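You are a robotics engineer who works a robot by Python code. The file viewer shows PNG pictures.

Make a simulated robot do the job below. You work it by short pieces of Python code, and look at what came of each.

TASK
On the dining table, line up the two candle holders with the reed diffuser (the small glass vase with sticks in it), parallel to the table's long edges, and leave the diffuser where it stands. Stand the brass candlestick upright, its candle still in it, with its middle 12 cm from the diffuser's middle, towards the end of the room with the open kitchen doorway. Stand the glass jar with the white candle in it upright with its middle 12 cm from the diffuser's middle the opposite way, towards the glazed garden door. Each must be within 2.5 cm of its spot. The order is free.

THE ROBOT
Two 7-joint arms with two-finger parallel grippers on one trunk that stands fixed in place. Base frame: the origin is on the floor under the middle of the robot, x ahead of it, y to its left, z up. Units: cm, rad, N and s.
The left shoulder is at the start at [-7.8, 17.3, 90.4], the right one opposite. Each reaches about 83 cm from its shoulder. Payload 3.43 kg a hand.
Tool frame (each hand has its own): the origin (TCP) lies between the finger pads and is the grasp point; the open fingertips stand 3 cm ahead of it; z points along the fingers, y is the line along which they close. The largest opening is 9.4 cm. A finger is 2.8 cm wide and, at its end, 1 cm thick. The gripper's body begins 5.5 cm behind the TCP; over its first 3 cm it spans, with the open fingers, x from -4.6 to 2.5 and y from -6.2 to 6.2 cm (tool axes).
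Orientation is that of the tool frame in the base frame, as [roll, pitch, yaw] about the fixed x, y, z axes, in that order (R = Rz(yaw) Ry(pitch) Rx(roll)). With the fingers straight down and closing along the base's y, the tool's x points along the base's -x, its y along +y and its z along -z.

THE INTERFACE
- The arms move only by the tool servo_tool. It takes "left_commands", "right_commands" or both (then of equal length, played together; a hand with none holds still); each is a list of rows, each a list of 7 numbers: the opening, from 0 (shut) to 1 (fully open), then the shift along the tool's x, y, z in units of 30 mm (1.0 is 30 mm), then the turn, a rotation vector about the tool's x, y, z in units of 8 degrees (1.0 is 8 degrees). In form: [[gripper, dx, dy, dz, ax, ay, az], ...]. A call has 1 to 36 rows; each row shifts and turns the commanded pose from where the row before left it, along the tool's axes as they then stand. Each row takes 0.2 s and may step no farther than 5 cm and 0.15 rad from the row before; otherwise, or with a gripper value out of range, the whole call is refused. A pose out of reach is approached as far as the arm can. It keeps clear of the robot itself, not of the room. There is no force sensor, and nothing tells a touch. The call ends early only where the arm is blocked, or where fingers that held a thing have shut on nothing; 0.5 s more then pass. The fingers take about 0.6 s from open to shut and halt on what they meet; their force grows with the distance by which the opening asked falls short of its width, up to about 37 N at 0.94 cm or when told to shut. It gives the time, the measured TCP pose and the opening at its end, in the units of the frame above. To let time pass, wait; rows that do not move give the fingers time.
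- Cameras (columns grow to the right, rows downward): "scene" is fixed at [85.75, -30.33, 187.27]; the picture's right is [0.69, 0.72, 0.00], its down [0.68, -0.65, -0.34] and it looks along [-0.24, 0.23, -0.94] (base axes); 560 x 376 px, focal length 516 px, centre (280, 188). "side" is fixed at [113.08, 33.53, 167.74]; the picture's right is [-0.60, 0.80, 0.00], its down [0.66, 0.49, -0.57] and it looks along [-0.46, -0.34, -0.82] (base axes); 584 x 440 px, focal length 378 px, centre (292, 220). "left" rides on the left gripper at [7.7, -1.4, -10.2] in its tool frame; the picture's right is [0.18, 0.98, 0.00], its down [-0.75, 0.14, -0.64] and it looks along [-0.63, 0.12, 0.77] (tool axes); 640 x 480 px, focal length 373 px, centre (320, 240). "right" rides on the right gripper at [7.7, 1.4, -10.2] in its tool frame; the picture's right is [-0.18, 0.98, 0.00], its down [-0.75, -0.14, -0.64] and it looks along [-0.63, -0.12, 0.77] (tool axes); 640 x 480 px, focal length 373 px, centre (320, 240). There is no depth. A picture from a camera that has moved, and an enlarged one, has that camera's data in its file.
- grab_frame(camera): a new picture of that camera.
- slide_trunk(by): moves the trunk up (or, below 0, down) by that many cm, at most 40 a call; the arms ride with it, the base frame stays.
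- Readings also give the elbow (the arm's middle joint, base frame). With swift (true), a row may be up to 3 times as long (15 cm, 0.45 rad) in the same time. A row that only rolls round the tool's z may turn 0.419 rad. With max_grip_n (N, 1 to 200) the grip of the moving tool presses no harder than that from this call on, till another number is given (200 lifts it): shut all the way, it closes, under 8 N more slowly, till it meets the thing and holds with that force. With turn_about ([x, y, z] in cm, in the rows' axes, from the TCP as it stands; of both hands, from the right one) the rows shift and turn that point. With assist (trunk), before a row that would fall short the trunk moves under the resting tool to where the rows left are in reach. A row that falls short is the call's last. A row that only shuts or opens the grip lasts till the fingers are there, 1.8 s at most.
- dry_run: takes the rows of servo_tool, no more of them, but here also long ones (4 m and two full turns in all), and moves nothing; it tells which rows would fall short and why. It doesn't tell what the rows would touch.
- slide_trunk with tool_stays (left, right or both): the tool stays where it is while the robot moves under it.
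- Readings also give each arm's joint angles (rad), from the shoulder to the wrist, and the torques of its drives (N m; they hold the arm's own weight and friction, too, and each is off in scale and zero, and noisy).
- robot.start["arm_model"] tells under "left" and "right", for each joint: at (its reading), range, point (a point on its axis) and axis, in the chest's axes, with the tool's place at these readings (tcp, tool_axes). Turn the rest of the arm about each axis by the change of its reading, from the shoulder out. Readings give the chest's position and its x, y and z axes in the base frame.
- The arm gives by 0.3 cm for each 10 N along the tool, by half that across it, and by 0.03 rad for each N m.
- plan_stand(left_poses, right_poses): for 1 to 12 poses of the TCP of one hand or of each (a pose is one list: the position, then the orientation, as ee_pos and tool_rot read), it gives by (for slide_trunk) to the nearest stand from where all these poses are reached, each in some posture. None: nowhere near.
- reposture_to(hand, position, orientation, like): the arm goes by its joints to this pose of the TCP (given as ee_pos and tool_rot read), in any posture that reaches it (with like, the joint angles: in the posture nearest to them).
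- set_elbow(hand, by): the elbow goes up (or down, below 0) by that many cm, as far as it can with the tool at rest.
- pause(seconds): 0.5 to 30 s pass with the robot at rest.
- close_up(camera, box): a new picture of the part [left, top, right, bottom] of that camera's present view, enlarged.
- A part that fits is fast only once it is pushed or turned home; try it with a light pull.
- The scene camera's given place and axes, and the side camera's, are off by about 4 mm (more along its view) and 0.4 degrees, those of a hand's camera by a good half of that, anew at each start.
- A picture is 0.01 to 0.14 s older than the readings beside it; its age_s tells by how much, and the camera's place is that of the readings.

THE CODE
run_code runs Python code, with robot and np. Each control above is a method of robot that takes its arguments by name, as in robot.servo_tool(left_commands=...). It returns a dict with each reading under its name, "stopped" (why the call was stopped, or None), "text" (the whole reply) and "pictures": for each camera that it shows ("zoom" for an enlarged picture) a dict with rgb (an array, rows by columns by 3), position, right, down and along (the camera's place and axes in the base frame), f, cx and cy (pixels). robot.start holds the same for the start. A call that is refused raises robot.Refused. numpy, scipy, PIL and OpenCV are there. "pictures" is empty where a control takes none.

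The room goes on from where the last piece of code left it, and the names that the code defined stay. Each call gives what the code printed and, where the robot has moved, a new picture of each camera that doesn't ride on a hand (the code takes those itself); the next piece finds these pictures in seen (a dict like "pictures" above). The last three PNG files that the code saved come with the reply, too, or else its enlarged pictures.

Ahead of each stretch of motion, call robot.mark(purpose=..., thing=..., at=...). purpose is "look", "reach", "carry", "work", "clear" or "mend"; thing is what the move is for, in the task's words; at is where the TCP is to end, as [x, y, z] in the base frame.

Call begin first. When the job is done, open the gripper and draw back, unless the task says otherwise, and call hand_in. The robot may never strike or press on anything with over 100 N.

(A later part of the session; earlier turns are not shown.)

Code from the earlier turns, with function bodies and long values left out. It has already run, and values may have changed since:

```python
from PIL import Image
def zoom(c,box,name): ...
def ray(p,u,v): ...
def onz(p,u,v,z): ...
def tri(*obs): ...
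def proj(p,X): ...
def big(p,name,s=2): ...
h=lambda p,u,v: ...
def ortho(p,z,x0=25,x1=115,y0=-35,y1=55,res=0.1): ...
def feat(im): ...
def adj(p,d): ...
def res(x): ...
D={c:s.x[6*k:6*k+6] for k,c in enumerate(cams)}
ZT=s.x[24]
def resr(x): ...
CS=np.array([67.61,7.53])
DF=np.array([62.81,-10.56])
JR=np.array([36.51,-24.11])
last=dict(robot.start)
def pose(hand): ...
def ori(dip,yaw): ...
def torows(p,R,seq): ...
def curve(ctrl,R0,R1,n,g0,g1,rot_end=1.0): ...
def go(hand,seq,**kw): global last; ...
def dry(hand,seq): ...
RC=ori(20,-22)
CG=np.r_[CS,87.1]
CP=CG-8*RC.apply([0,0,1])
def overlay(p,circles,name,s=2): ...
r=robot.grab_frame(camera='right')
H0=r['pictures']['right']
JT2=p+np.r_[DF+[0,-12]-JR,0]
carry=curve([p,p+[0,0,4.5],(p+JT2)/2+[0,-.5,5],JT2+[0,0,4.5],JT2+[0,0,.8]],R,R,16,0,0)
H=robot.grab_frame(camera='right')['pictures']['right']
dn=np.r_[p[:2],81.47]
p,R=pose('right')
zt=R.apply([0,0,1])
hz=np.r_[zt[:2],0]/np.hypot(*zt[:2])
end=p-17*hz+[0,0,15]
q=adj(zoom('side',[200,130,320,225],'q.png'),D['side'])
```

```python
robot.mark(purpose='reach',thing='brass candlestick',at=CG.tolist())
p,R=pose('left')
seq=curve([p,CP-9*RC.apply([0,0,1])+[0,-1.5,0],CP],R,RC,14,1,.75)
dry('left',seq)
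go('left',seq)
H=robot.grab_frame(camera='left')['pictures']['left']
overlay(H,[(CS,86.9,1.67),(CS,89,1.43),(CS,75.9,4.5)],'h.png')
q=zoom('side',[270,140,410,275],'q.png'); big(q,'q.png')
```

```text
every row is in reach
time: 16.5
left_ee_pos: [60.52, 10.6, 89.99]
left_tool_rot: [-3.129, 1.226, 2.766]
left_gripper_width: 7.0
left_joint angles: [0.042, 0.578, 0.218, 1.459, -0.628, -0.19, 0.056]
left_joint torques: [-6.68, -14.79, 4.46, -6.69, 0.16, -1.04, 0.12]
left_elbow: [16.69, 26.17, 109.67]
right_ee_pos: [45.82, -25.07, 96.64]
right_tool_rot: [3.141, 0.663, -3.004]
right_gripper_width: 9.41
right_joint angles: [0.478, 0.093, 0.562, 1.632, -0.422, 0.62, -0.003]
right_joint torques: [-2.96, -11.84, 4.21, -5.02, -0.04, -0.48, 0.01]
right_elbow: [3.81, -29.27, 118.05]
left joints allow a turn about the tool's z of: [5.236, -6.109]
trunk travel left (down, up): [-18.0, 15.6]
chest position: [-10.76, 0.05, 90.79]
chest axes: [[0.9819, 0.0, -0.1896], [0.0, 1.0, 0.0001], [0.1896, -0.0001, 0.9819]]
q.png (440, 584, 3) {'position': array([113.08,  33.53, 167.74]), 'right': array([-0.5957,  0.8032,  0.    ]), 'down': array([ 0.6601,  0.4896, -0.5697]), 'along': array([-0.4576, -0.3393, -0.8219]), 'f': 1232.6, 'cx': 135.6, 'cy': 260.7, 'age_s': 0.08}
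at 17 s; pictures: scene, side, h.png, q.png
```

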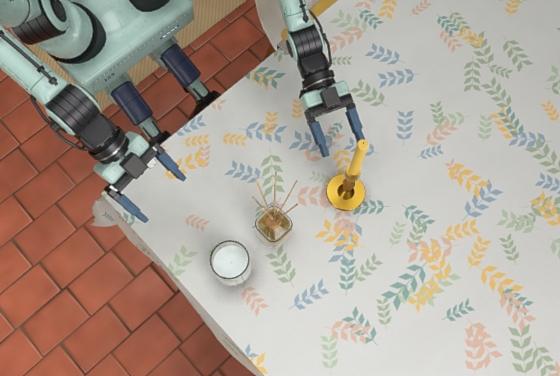

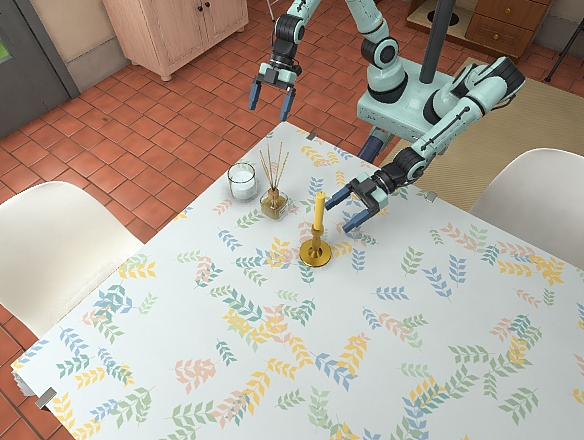

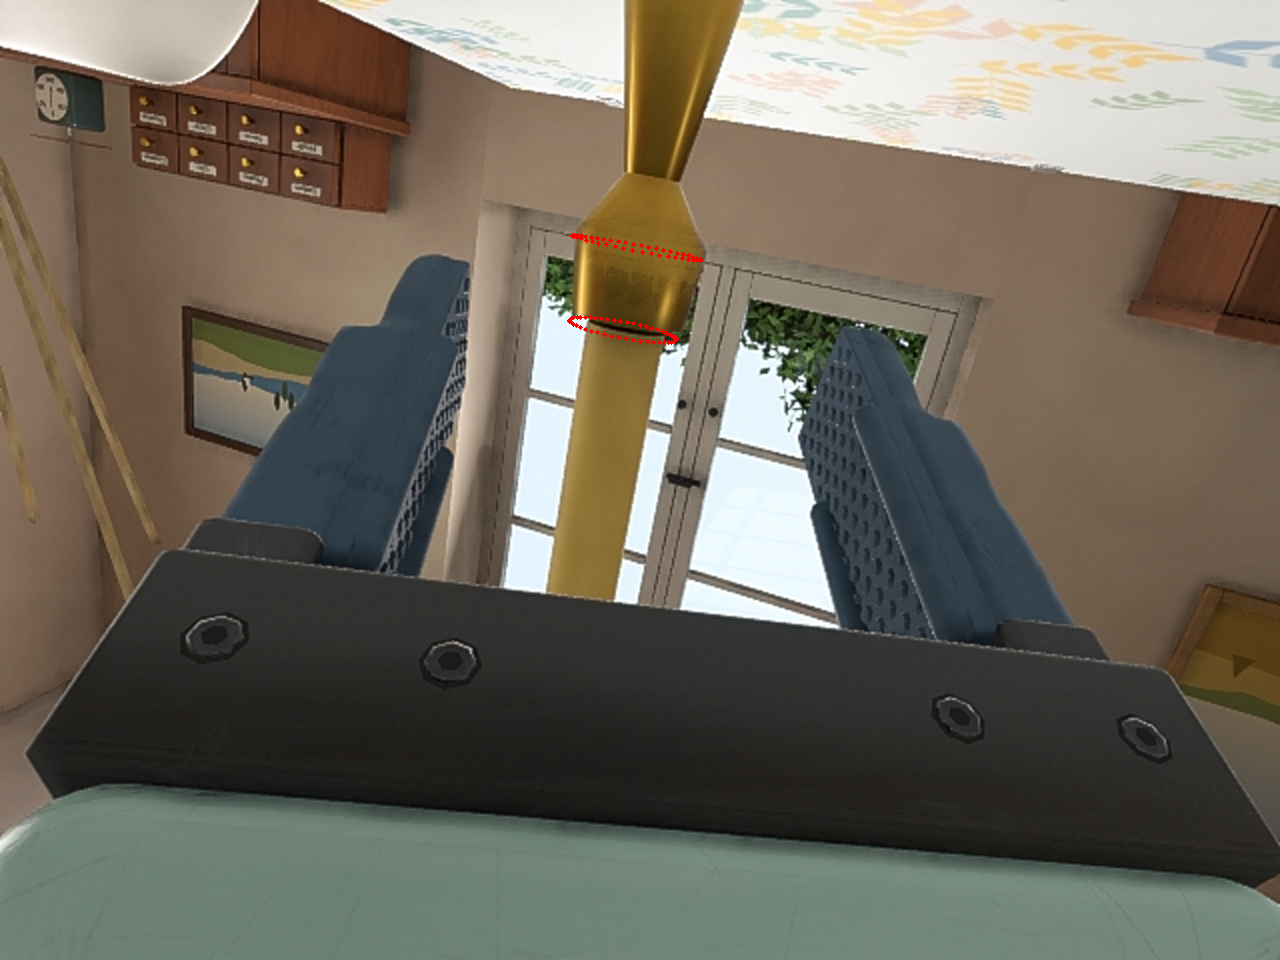

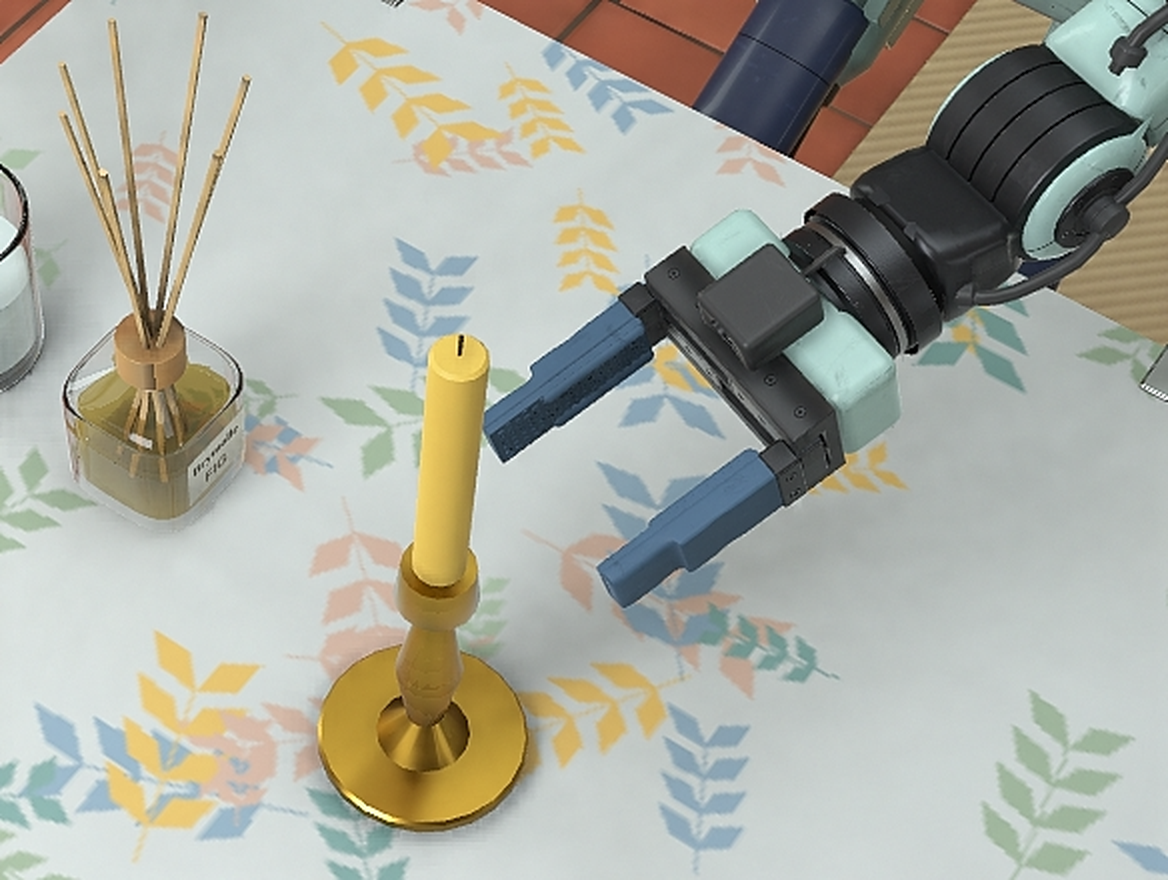

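```python
CG=np.r_[CS+[0.02,0.05],87.3]
robot.mark(purpose='reach',thing='brass candlestick',at=CG.tolist())
p,R=pose('left')
go('left',curve([p,CG],R,RC,6,.75,.62)+[(.62,CG,RC),(0,CG,RC)],max_grip_n=25)
H0=robot.grab_frame(camera='left')['pictures']['left']
overlay(H0,[(CS,86.9,1.67),(CS,89,1.43),(CS,75.9,4.5)],'h.png')
q=zoom('side',[270,160,390,275],'q.png'); overlay(adj(q,D['side']),[(CS,102,1.06),(CS,75.9,4.5)],'q.png')
```

```text
time: 19.7
left_ee_pos: [67.71, 7.39, 87.15]
left_tool_rot: [3.126, 1.218, 2.746]
left_gripper_width: 2.76
left_joint angles: [0.038, 0.89, 0.374, 1.004, -0.721, 0.016, 0.005]
left_joint torques: [-8.29, -16.82, 5.09, -6.49, 0.06, -1.04, 0.14]
left_elbow: [22.22, 23.12, 101.95]
right_ee_pos: [45.82, -25.06, 96.64]
right_tool_rot: [3.141, 0.663, -3.004]
right_gripper_width: 9.41
right_joint angles: [0.478, 0.093, 0.562, 1.632, -0.422, 0.62, -0.003]
right_joint torques: [-2.88, -11.23, 4.34, -4.6, -0.04, -0.47, -0.02]
right_elbow: [3.81, -29.27, 118.05]
left joints allow a turn about the tool's z of: [3.665, -5.061]
trunk travel left (down, up): [-18.0, 15.6]
chest position: [-10.75, 0.05, 90.79]
chest axes: [[0.9818, 0.0, -0.1897], [0.0, 1.0, 0.0], [0.1897, 0.0, 0.9818]]
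q.png (440, 584, 3) {'position': array([113.08,  33.53, 167.74]), 'right': array([-0.5957,  0.8032,  0.    ]), 'down': array([ 0.6601,  0.4896, -0.5697]), 'along': array([-0.4576, -0.3393, -0.8219]), 'f': 1446.9, 'cx': 146.6, 'cy': 229.6, 'age_s': 0.078}
at 20 s; pictures: scene, side, h.png, q.png
```

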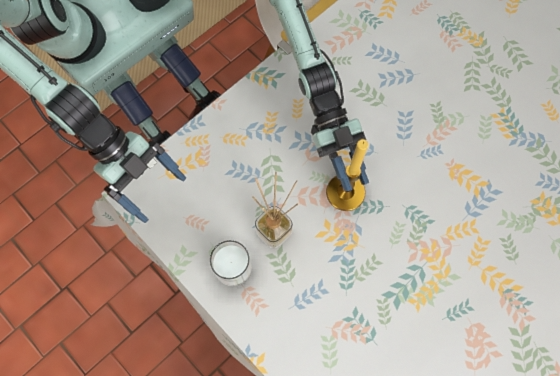

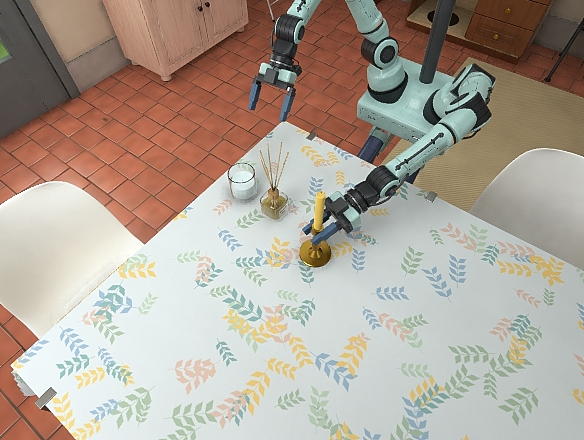

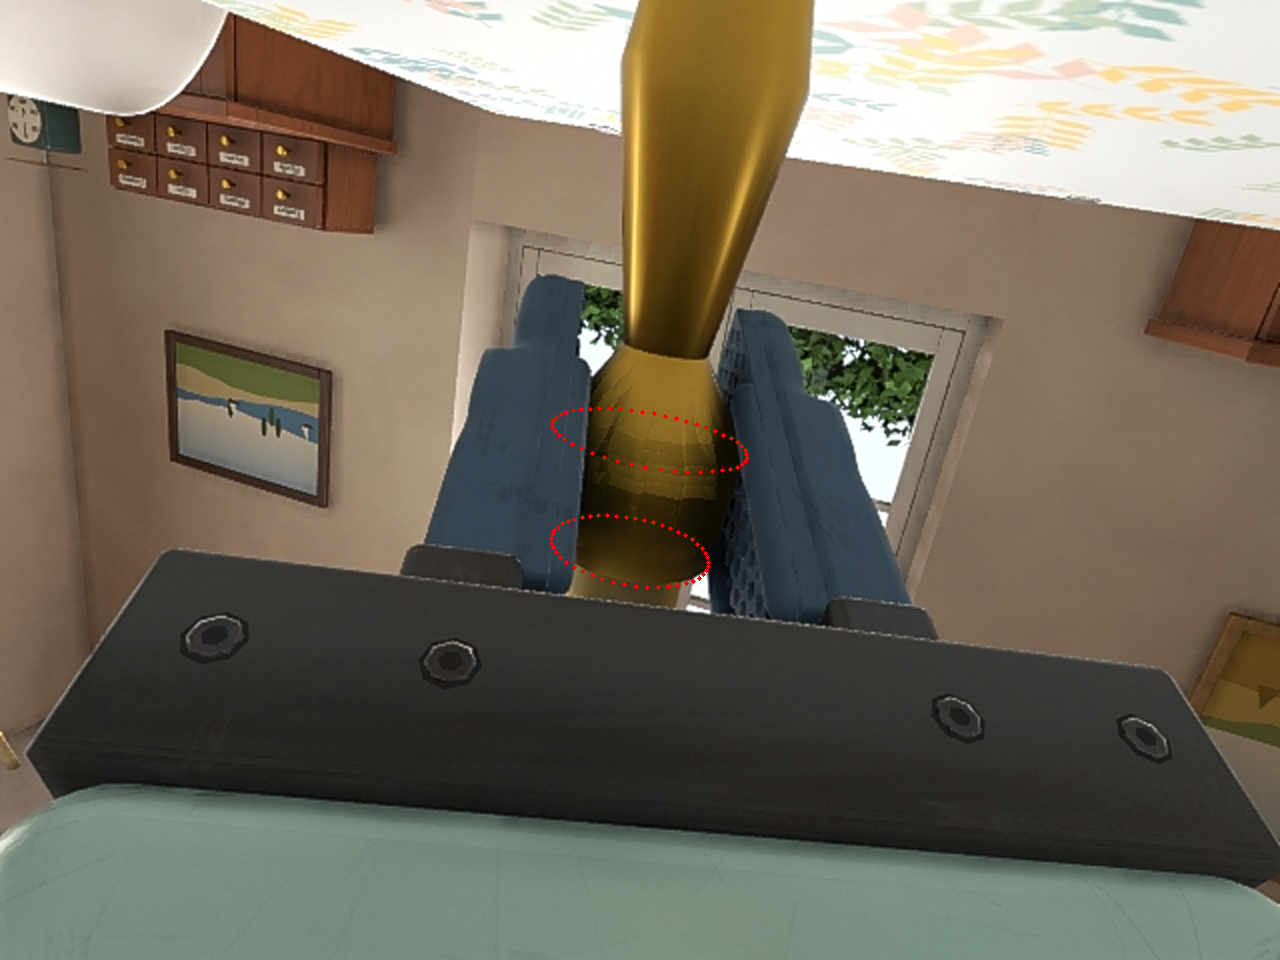

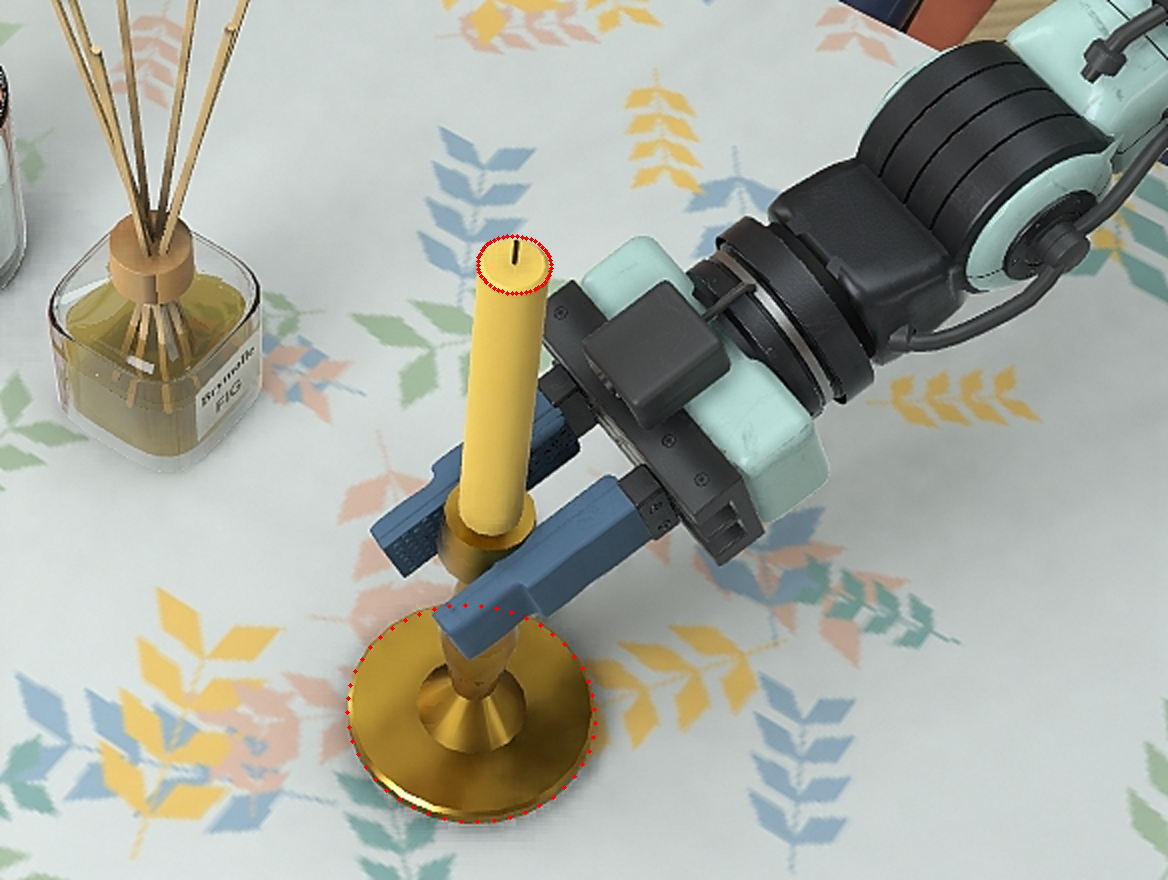

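```python
p,R=pose('left');CG2=p.copy();TC=DF+[0,12]
CT2=p+np.r_[TC-CS,0]
robot.mark(purpose='carry',thing='brass candlestick',at=CT2.tolist())
go('left',curve([p,p+[0,0,3.2],CT2+[0,0,3.4],CT2+[0,0,.7]],R,R,11,0,0))
H=robot.grab_frame(camera='left')['pictures']['left']
Image.fromarray(np.hstack([H0['rgb'],H['rgb']])).save('h.png')
q=zoom('side',[255,145,385,265],'q.png'); overlay(adj(q,D['side']),[(TC,102.7,1.06),(TC,76.6,4.5)],'q.png')
q=zoom('scene',[250,110,390,250],'q2.png'); overlay(adj(q,D['scene']),[(TC,102.7,1.06),(TC,76.6,4.5)],'q2.png')
```

```text
time: 22.3
left_ee_pos: [62.75, 1.54, 87.95]
left_tool_rot: [3.128, 1.217, 2.746]
left_gripper_width: 2.75
left_joint angles: [-0.368, 0.754, -0.19, 1.302, -0.422, -0.213, 0.106]
left_joint torques: [-9.58, -18.14, 2.39, -8.81, 0.2, -1.89, 0.06]
left_elbow: [19.5, 16.94, 108.1]
right_ee_pos: [45.84, -25.07, 96.63]
right_tool_rot: [-3.14, 0.661, -3.003]
right_gripper_width: 9.41
right_joint angles: [0.478, 0.091, 0.562, 1.632, -0.422, 0.62, -0.003]
right_joint torques: [-3.21, -11.54, 4.08, -4.69, -0.04, -0.51, 0.02]
right_elbow: [3.81, -29.27, 118.05]
left joints allow a turn about the tool's z of: [5.236, -6.109]
trunk travel left (down, up): [-18.0, 15.6]
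chest position: [-10.73, 0.05, 90.79]
chest axes: [[0.9818, 0.0, -0.1899], [0.0, 1.0, 0.0], [0.1899, 0.0, 0.9818]]
q.png (440, 584, 3) {'position': array([113.08,  33.53, 167.74]), 'right': array([-0.5957,  0.8032,  0.    ]), 'down': array([ 0.6601,  0.4896, -0.5697]), 'along': array([-0.4576, -0.3393, -0.8219]), 'f': 1386.7, 'cx': 189.3, 'cy': 275.0, 'age_s': 0.094}
q2.png (376, 560, 3) {'position': array([ 85.75, -30.33, 187.27]), 'right': array([0.6921, 0.7218, 0.    ]), 'down': array([ 0.6795, -0.6515, -0.3375]), 'along': array([-0.2436,  0.2336, -0.9413]), 'f': 1387.2, 'cx': 172.6, 'cy': 209.5, 'age_s': 0.033}
at 22 s; pictures: scene, side, h.png, q.png, q2.png
```

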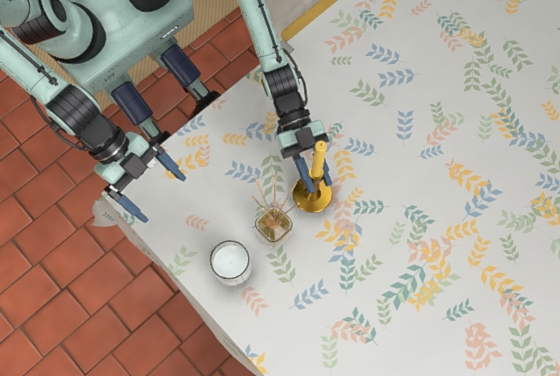

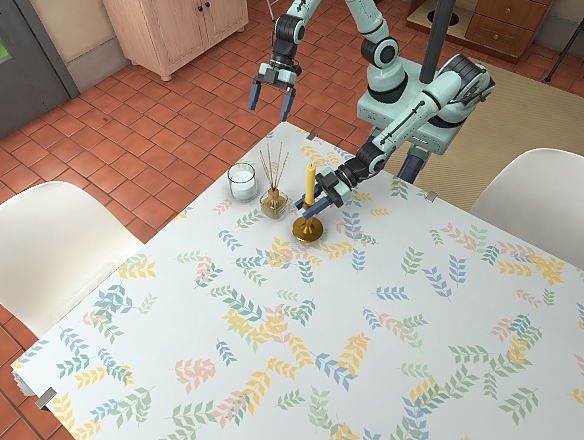

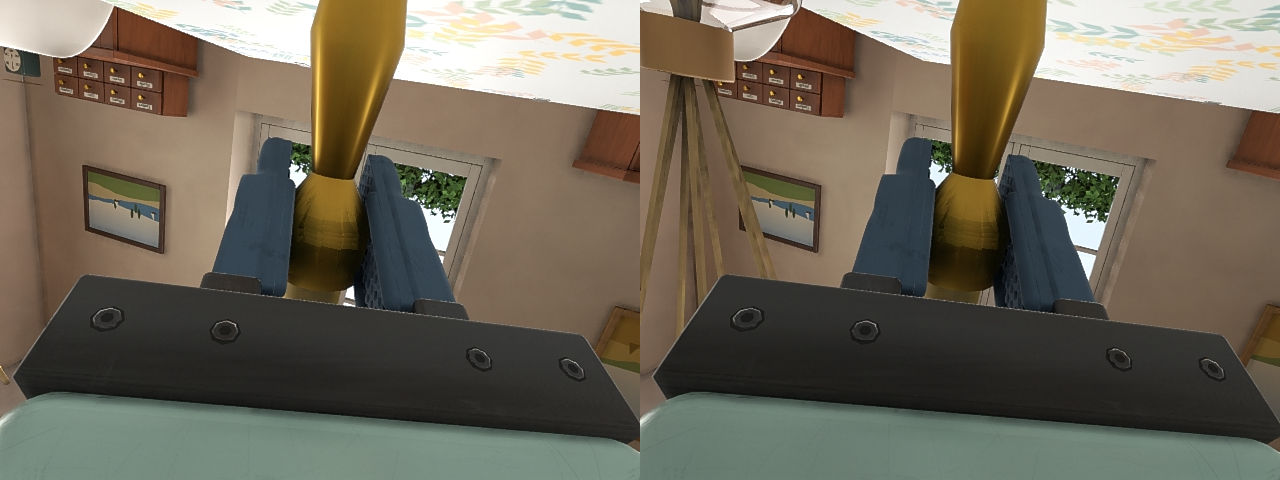

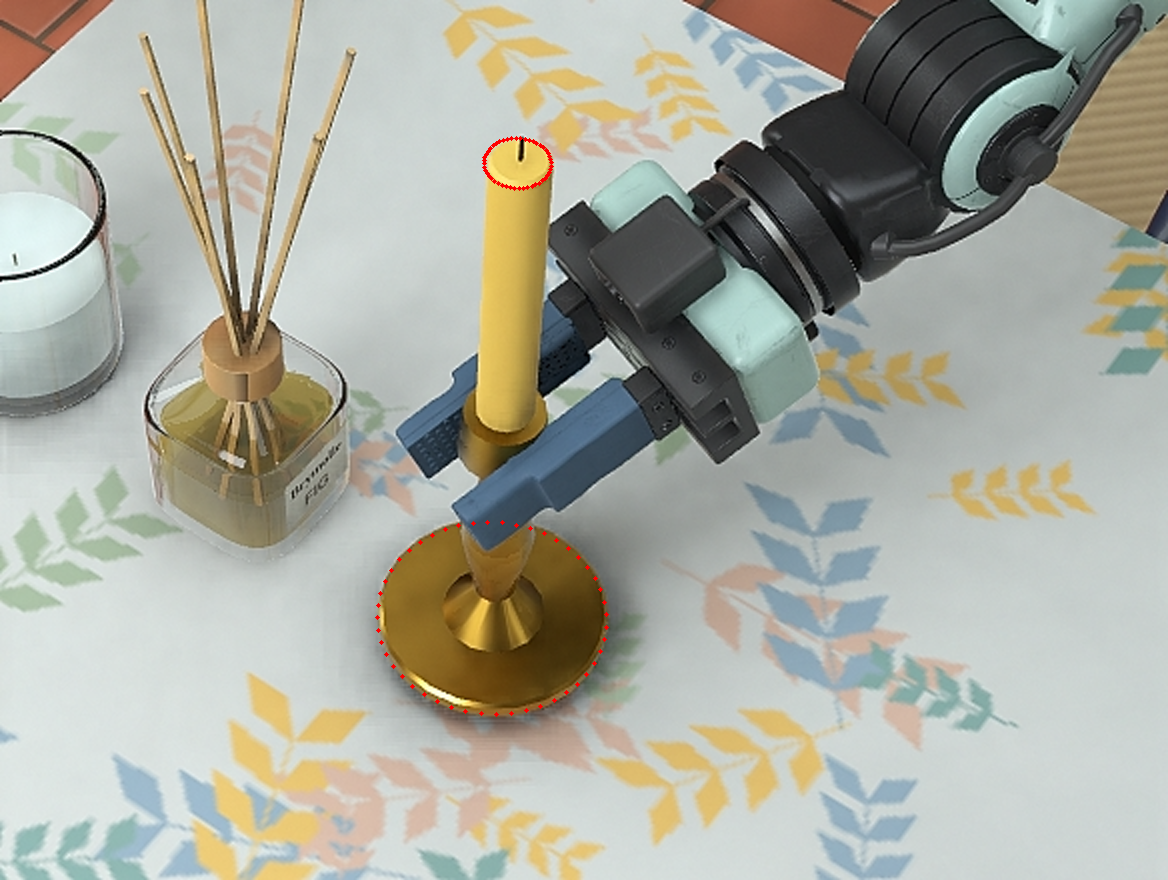

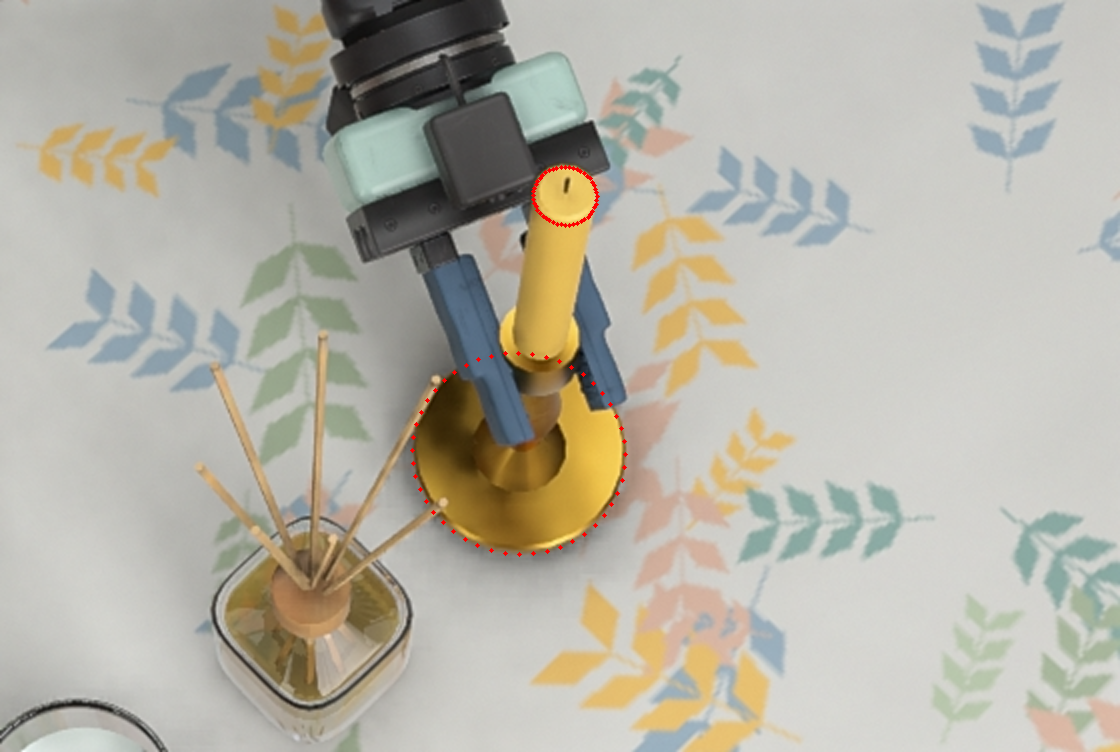

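```python
p,R=pose('left')
go('left',curve([p,np.r_[p[:2],87.1]],R,R,3,0,0))
assert last['stopped'] is None
p,R=pose('left');zt=R.apply([0,0,1])
end=p-17*zt+[0,0,3]
robot.mark(purpose='clear',thing='brass candlestick',at=end.tolist())
go('left',[(.7,p,R)]+curve([p,p-9*zt,end],R,R,10,.7,1))
E1=adj(zoom('side',[215,140,345,255],'q.png'),D['side']);E2=adj(zoom('scene',[190,130,350,300],'q2.png'),D['scene'])
cs=[(TC,102,1.06),(TC,75.9,4.5),(DF+[0,-12],84.47,4),(DF,84.83,1.5)]
overlay(E1,cs,'q.png');overlay(E2,cs,'q2.png')
```

```text
time: 23.2
left_ee_pos: [62.83, 1.6, 87.07]
left_tool_rot: [3.126, 1.217, 2.744]
left_gripper_width: 2.75
left_joint angles: [-0.365, 0.764, -0.195, 1.306, -0.419, -0.23, 0.103]
left_joint torques: [-8.32, -17.34, 3.07, -9.3, 0.05, -1.45, 0.15]
left_elbow: [19.54, 16.9, 107.59]
right_ee_pos: [45.84, -25.06, 96.63]
right_tool_rot: [-3.14, 0.661, -3.003]
right_gripper_width: 9.41
right_joint angles: [0.478, 0.093, 0.562, 1.632, -0.422, 0.62, -0.003]
right_joint torques: [-2.98, -11.48, 4.35, -4.79, -0.04, -0.5, 0.01]
right_elbow: [3.81, -29.27, 118.05]
left joints allow a turn about the tool's z of: [5.236, -6.109]
trunk travel left (down, up): [-18.0, 15.6]
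chest position: [-10.73, 0.05, 90.79]
chest axes: [[0.9818, 0.0, -0.1899], [0.0, 1.0, 0.0], [0.1899, 0.0, 0.9818]]
time: 26.1
left_ee_pos: [48.11, 7.08, 95.81]
left_tool_rot: [3.136, 1.22, 2.758]
left_gripper_width: 9.41
left_joint angles: [-0.628, 0.202, -0.403, 1.976, -0.22, -0.318, -0.143]
left_joint torques: [-4.81, -8.42, 3.01, -6.9, -0.06, -1.05, 0.19]
left_elbow: [6.67, 23.66, 118.87]
right_ee_pos: [45.82, -25.07, 96.64]
right_tool_rot: [-3.139, 0.664, -3.003]
right_gripper_width: 9.41
right_joint angles: [0.478, 0.093, 0.562, 1.632, -0.422, 0.62, -0.003]
right_joint torques: [-2.95, -11.43, 4.32, -4.79, -0.06, -0.51, 0.05]
right_elbow: [3.81, -29.27, 118.05]
left joints allow a turn about the tool's z of: [5.061, -5.934]
trunk travel left (down, up): [-18.0, 15.6]
chest position: [-10.76, 0.05, 90.79]
chest axes: [[0.9818, 0.0, -0.1897], [0.0, 1.0, 0.0], [0.1897, 0.0, 0.9818]]
q.png (440, 584, 3) {'position': array([113.08,  33.53, 167.74]), 'right': array([-0.5957,  0.8032,  0.    ]), 'down': array([ 0.6601,  0.4896, -0.5697]), 'along': array([-0.4576, -0.3393, -0.8219]), 'f': 1446.9, 'cx': 337.9, 'cy': 306.1, 'age_s': 0.075}
q2.png (376, 560, 3) {'position': array([ 85.75, -30.33, 187.27]), 'right': array([0.6921, 0.7218, 0.    ]), 'down': array([ 0.6795, -0.6515, -0.3375]), 'along': array([-0.2436,  0.2336, -0.9413]), 'f': 1142.4, 'cx': 302.1, 'cy': 128.3, 'age_s': 0.082}
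at 26 s; pictures: scene, side, q.png, q2.png
```

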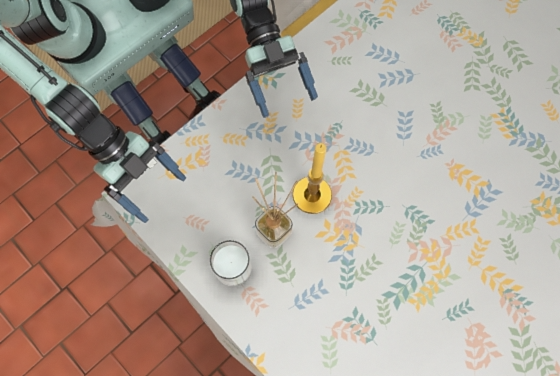

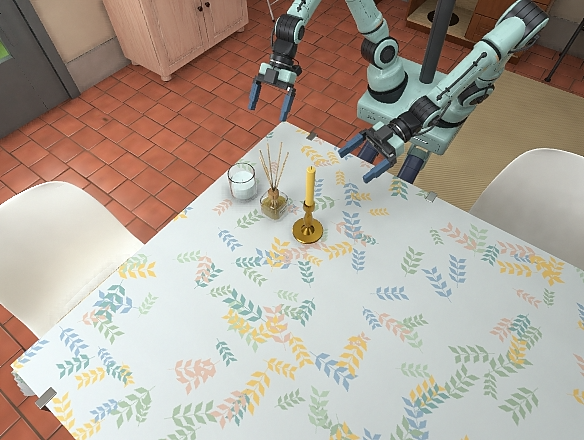

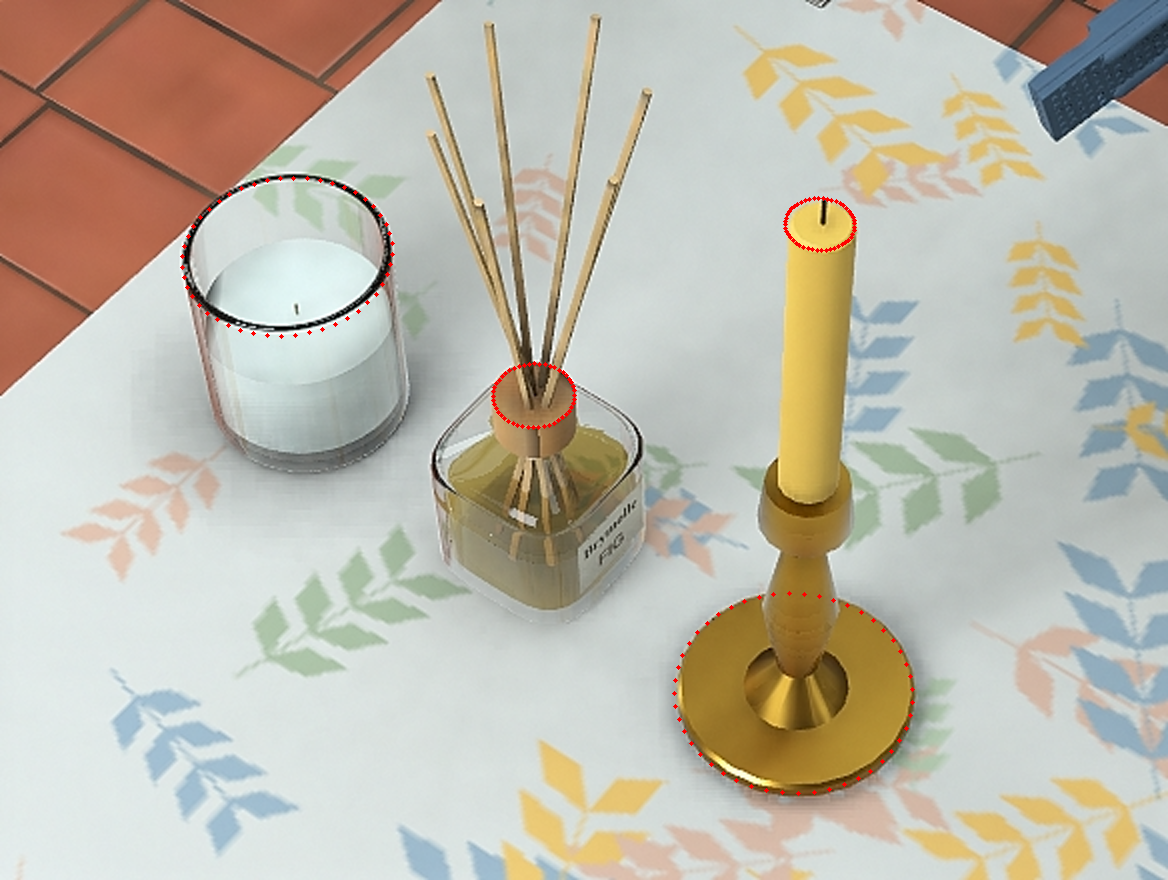

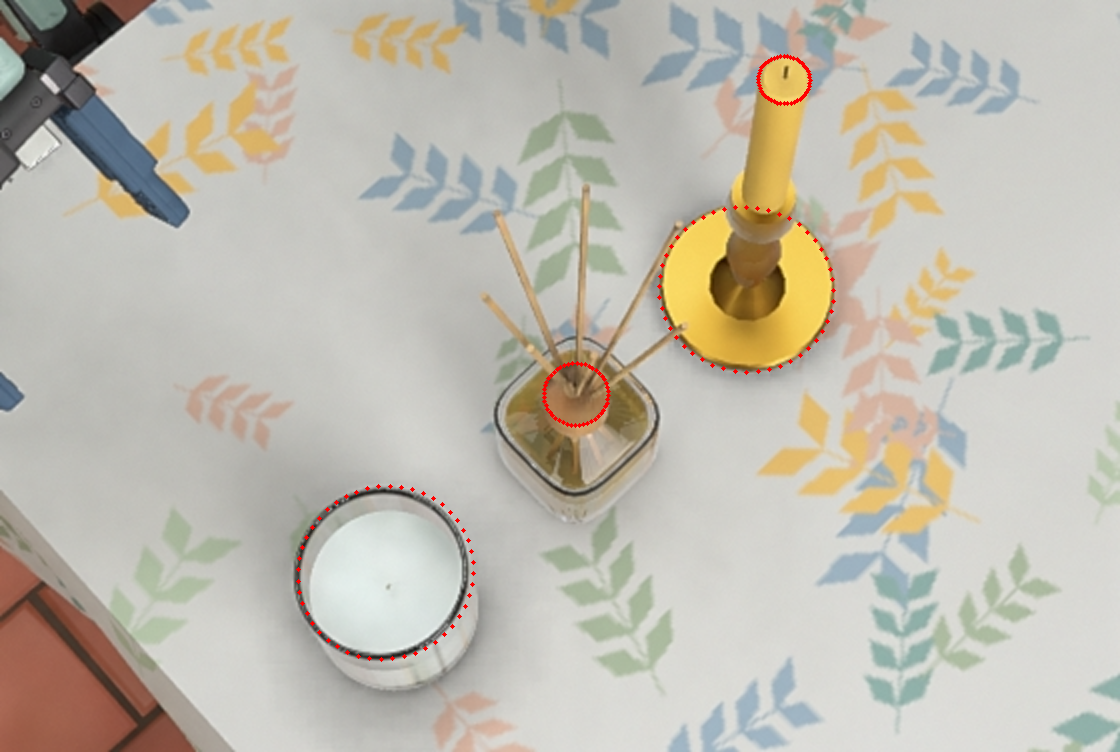

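Request:
hand_in()

```text
Handed in.
```

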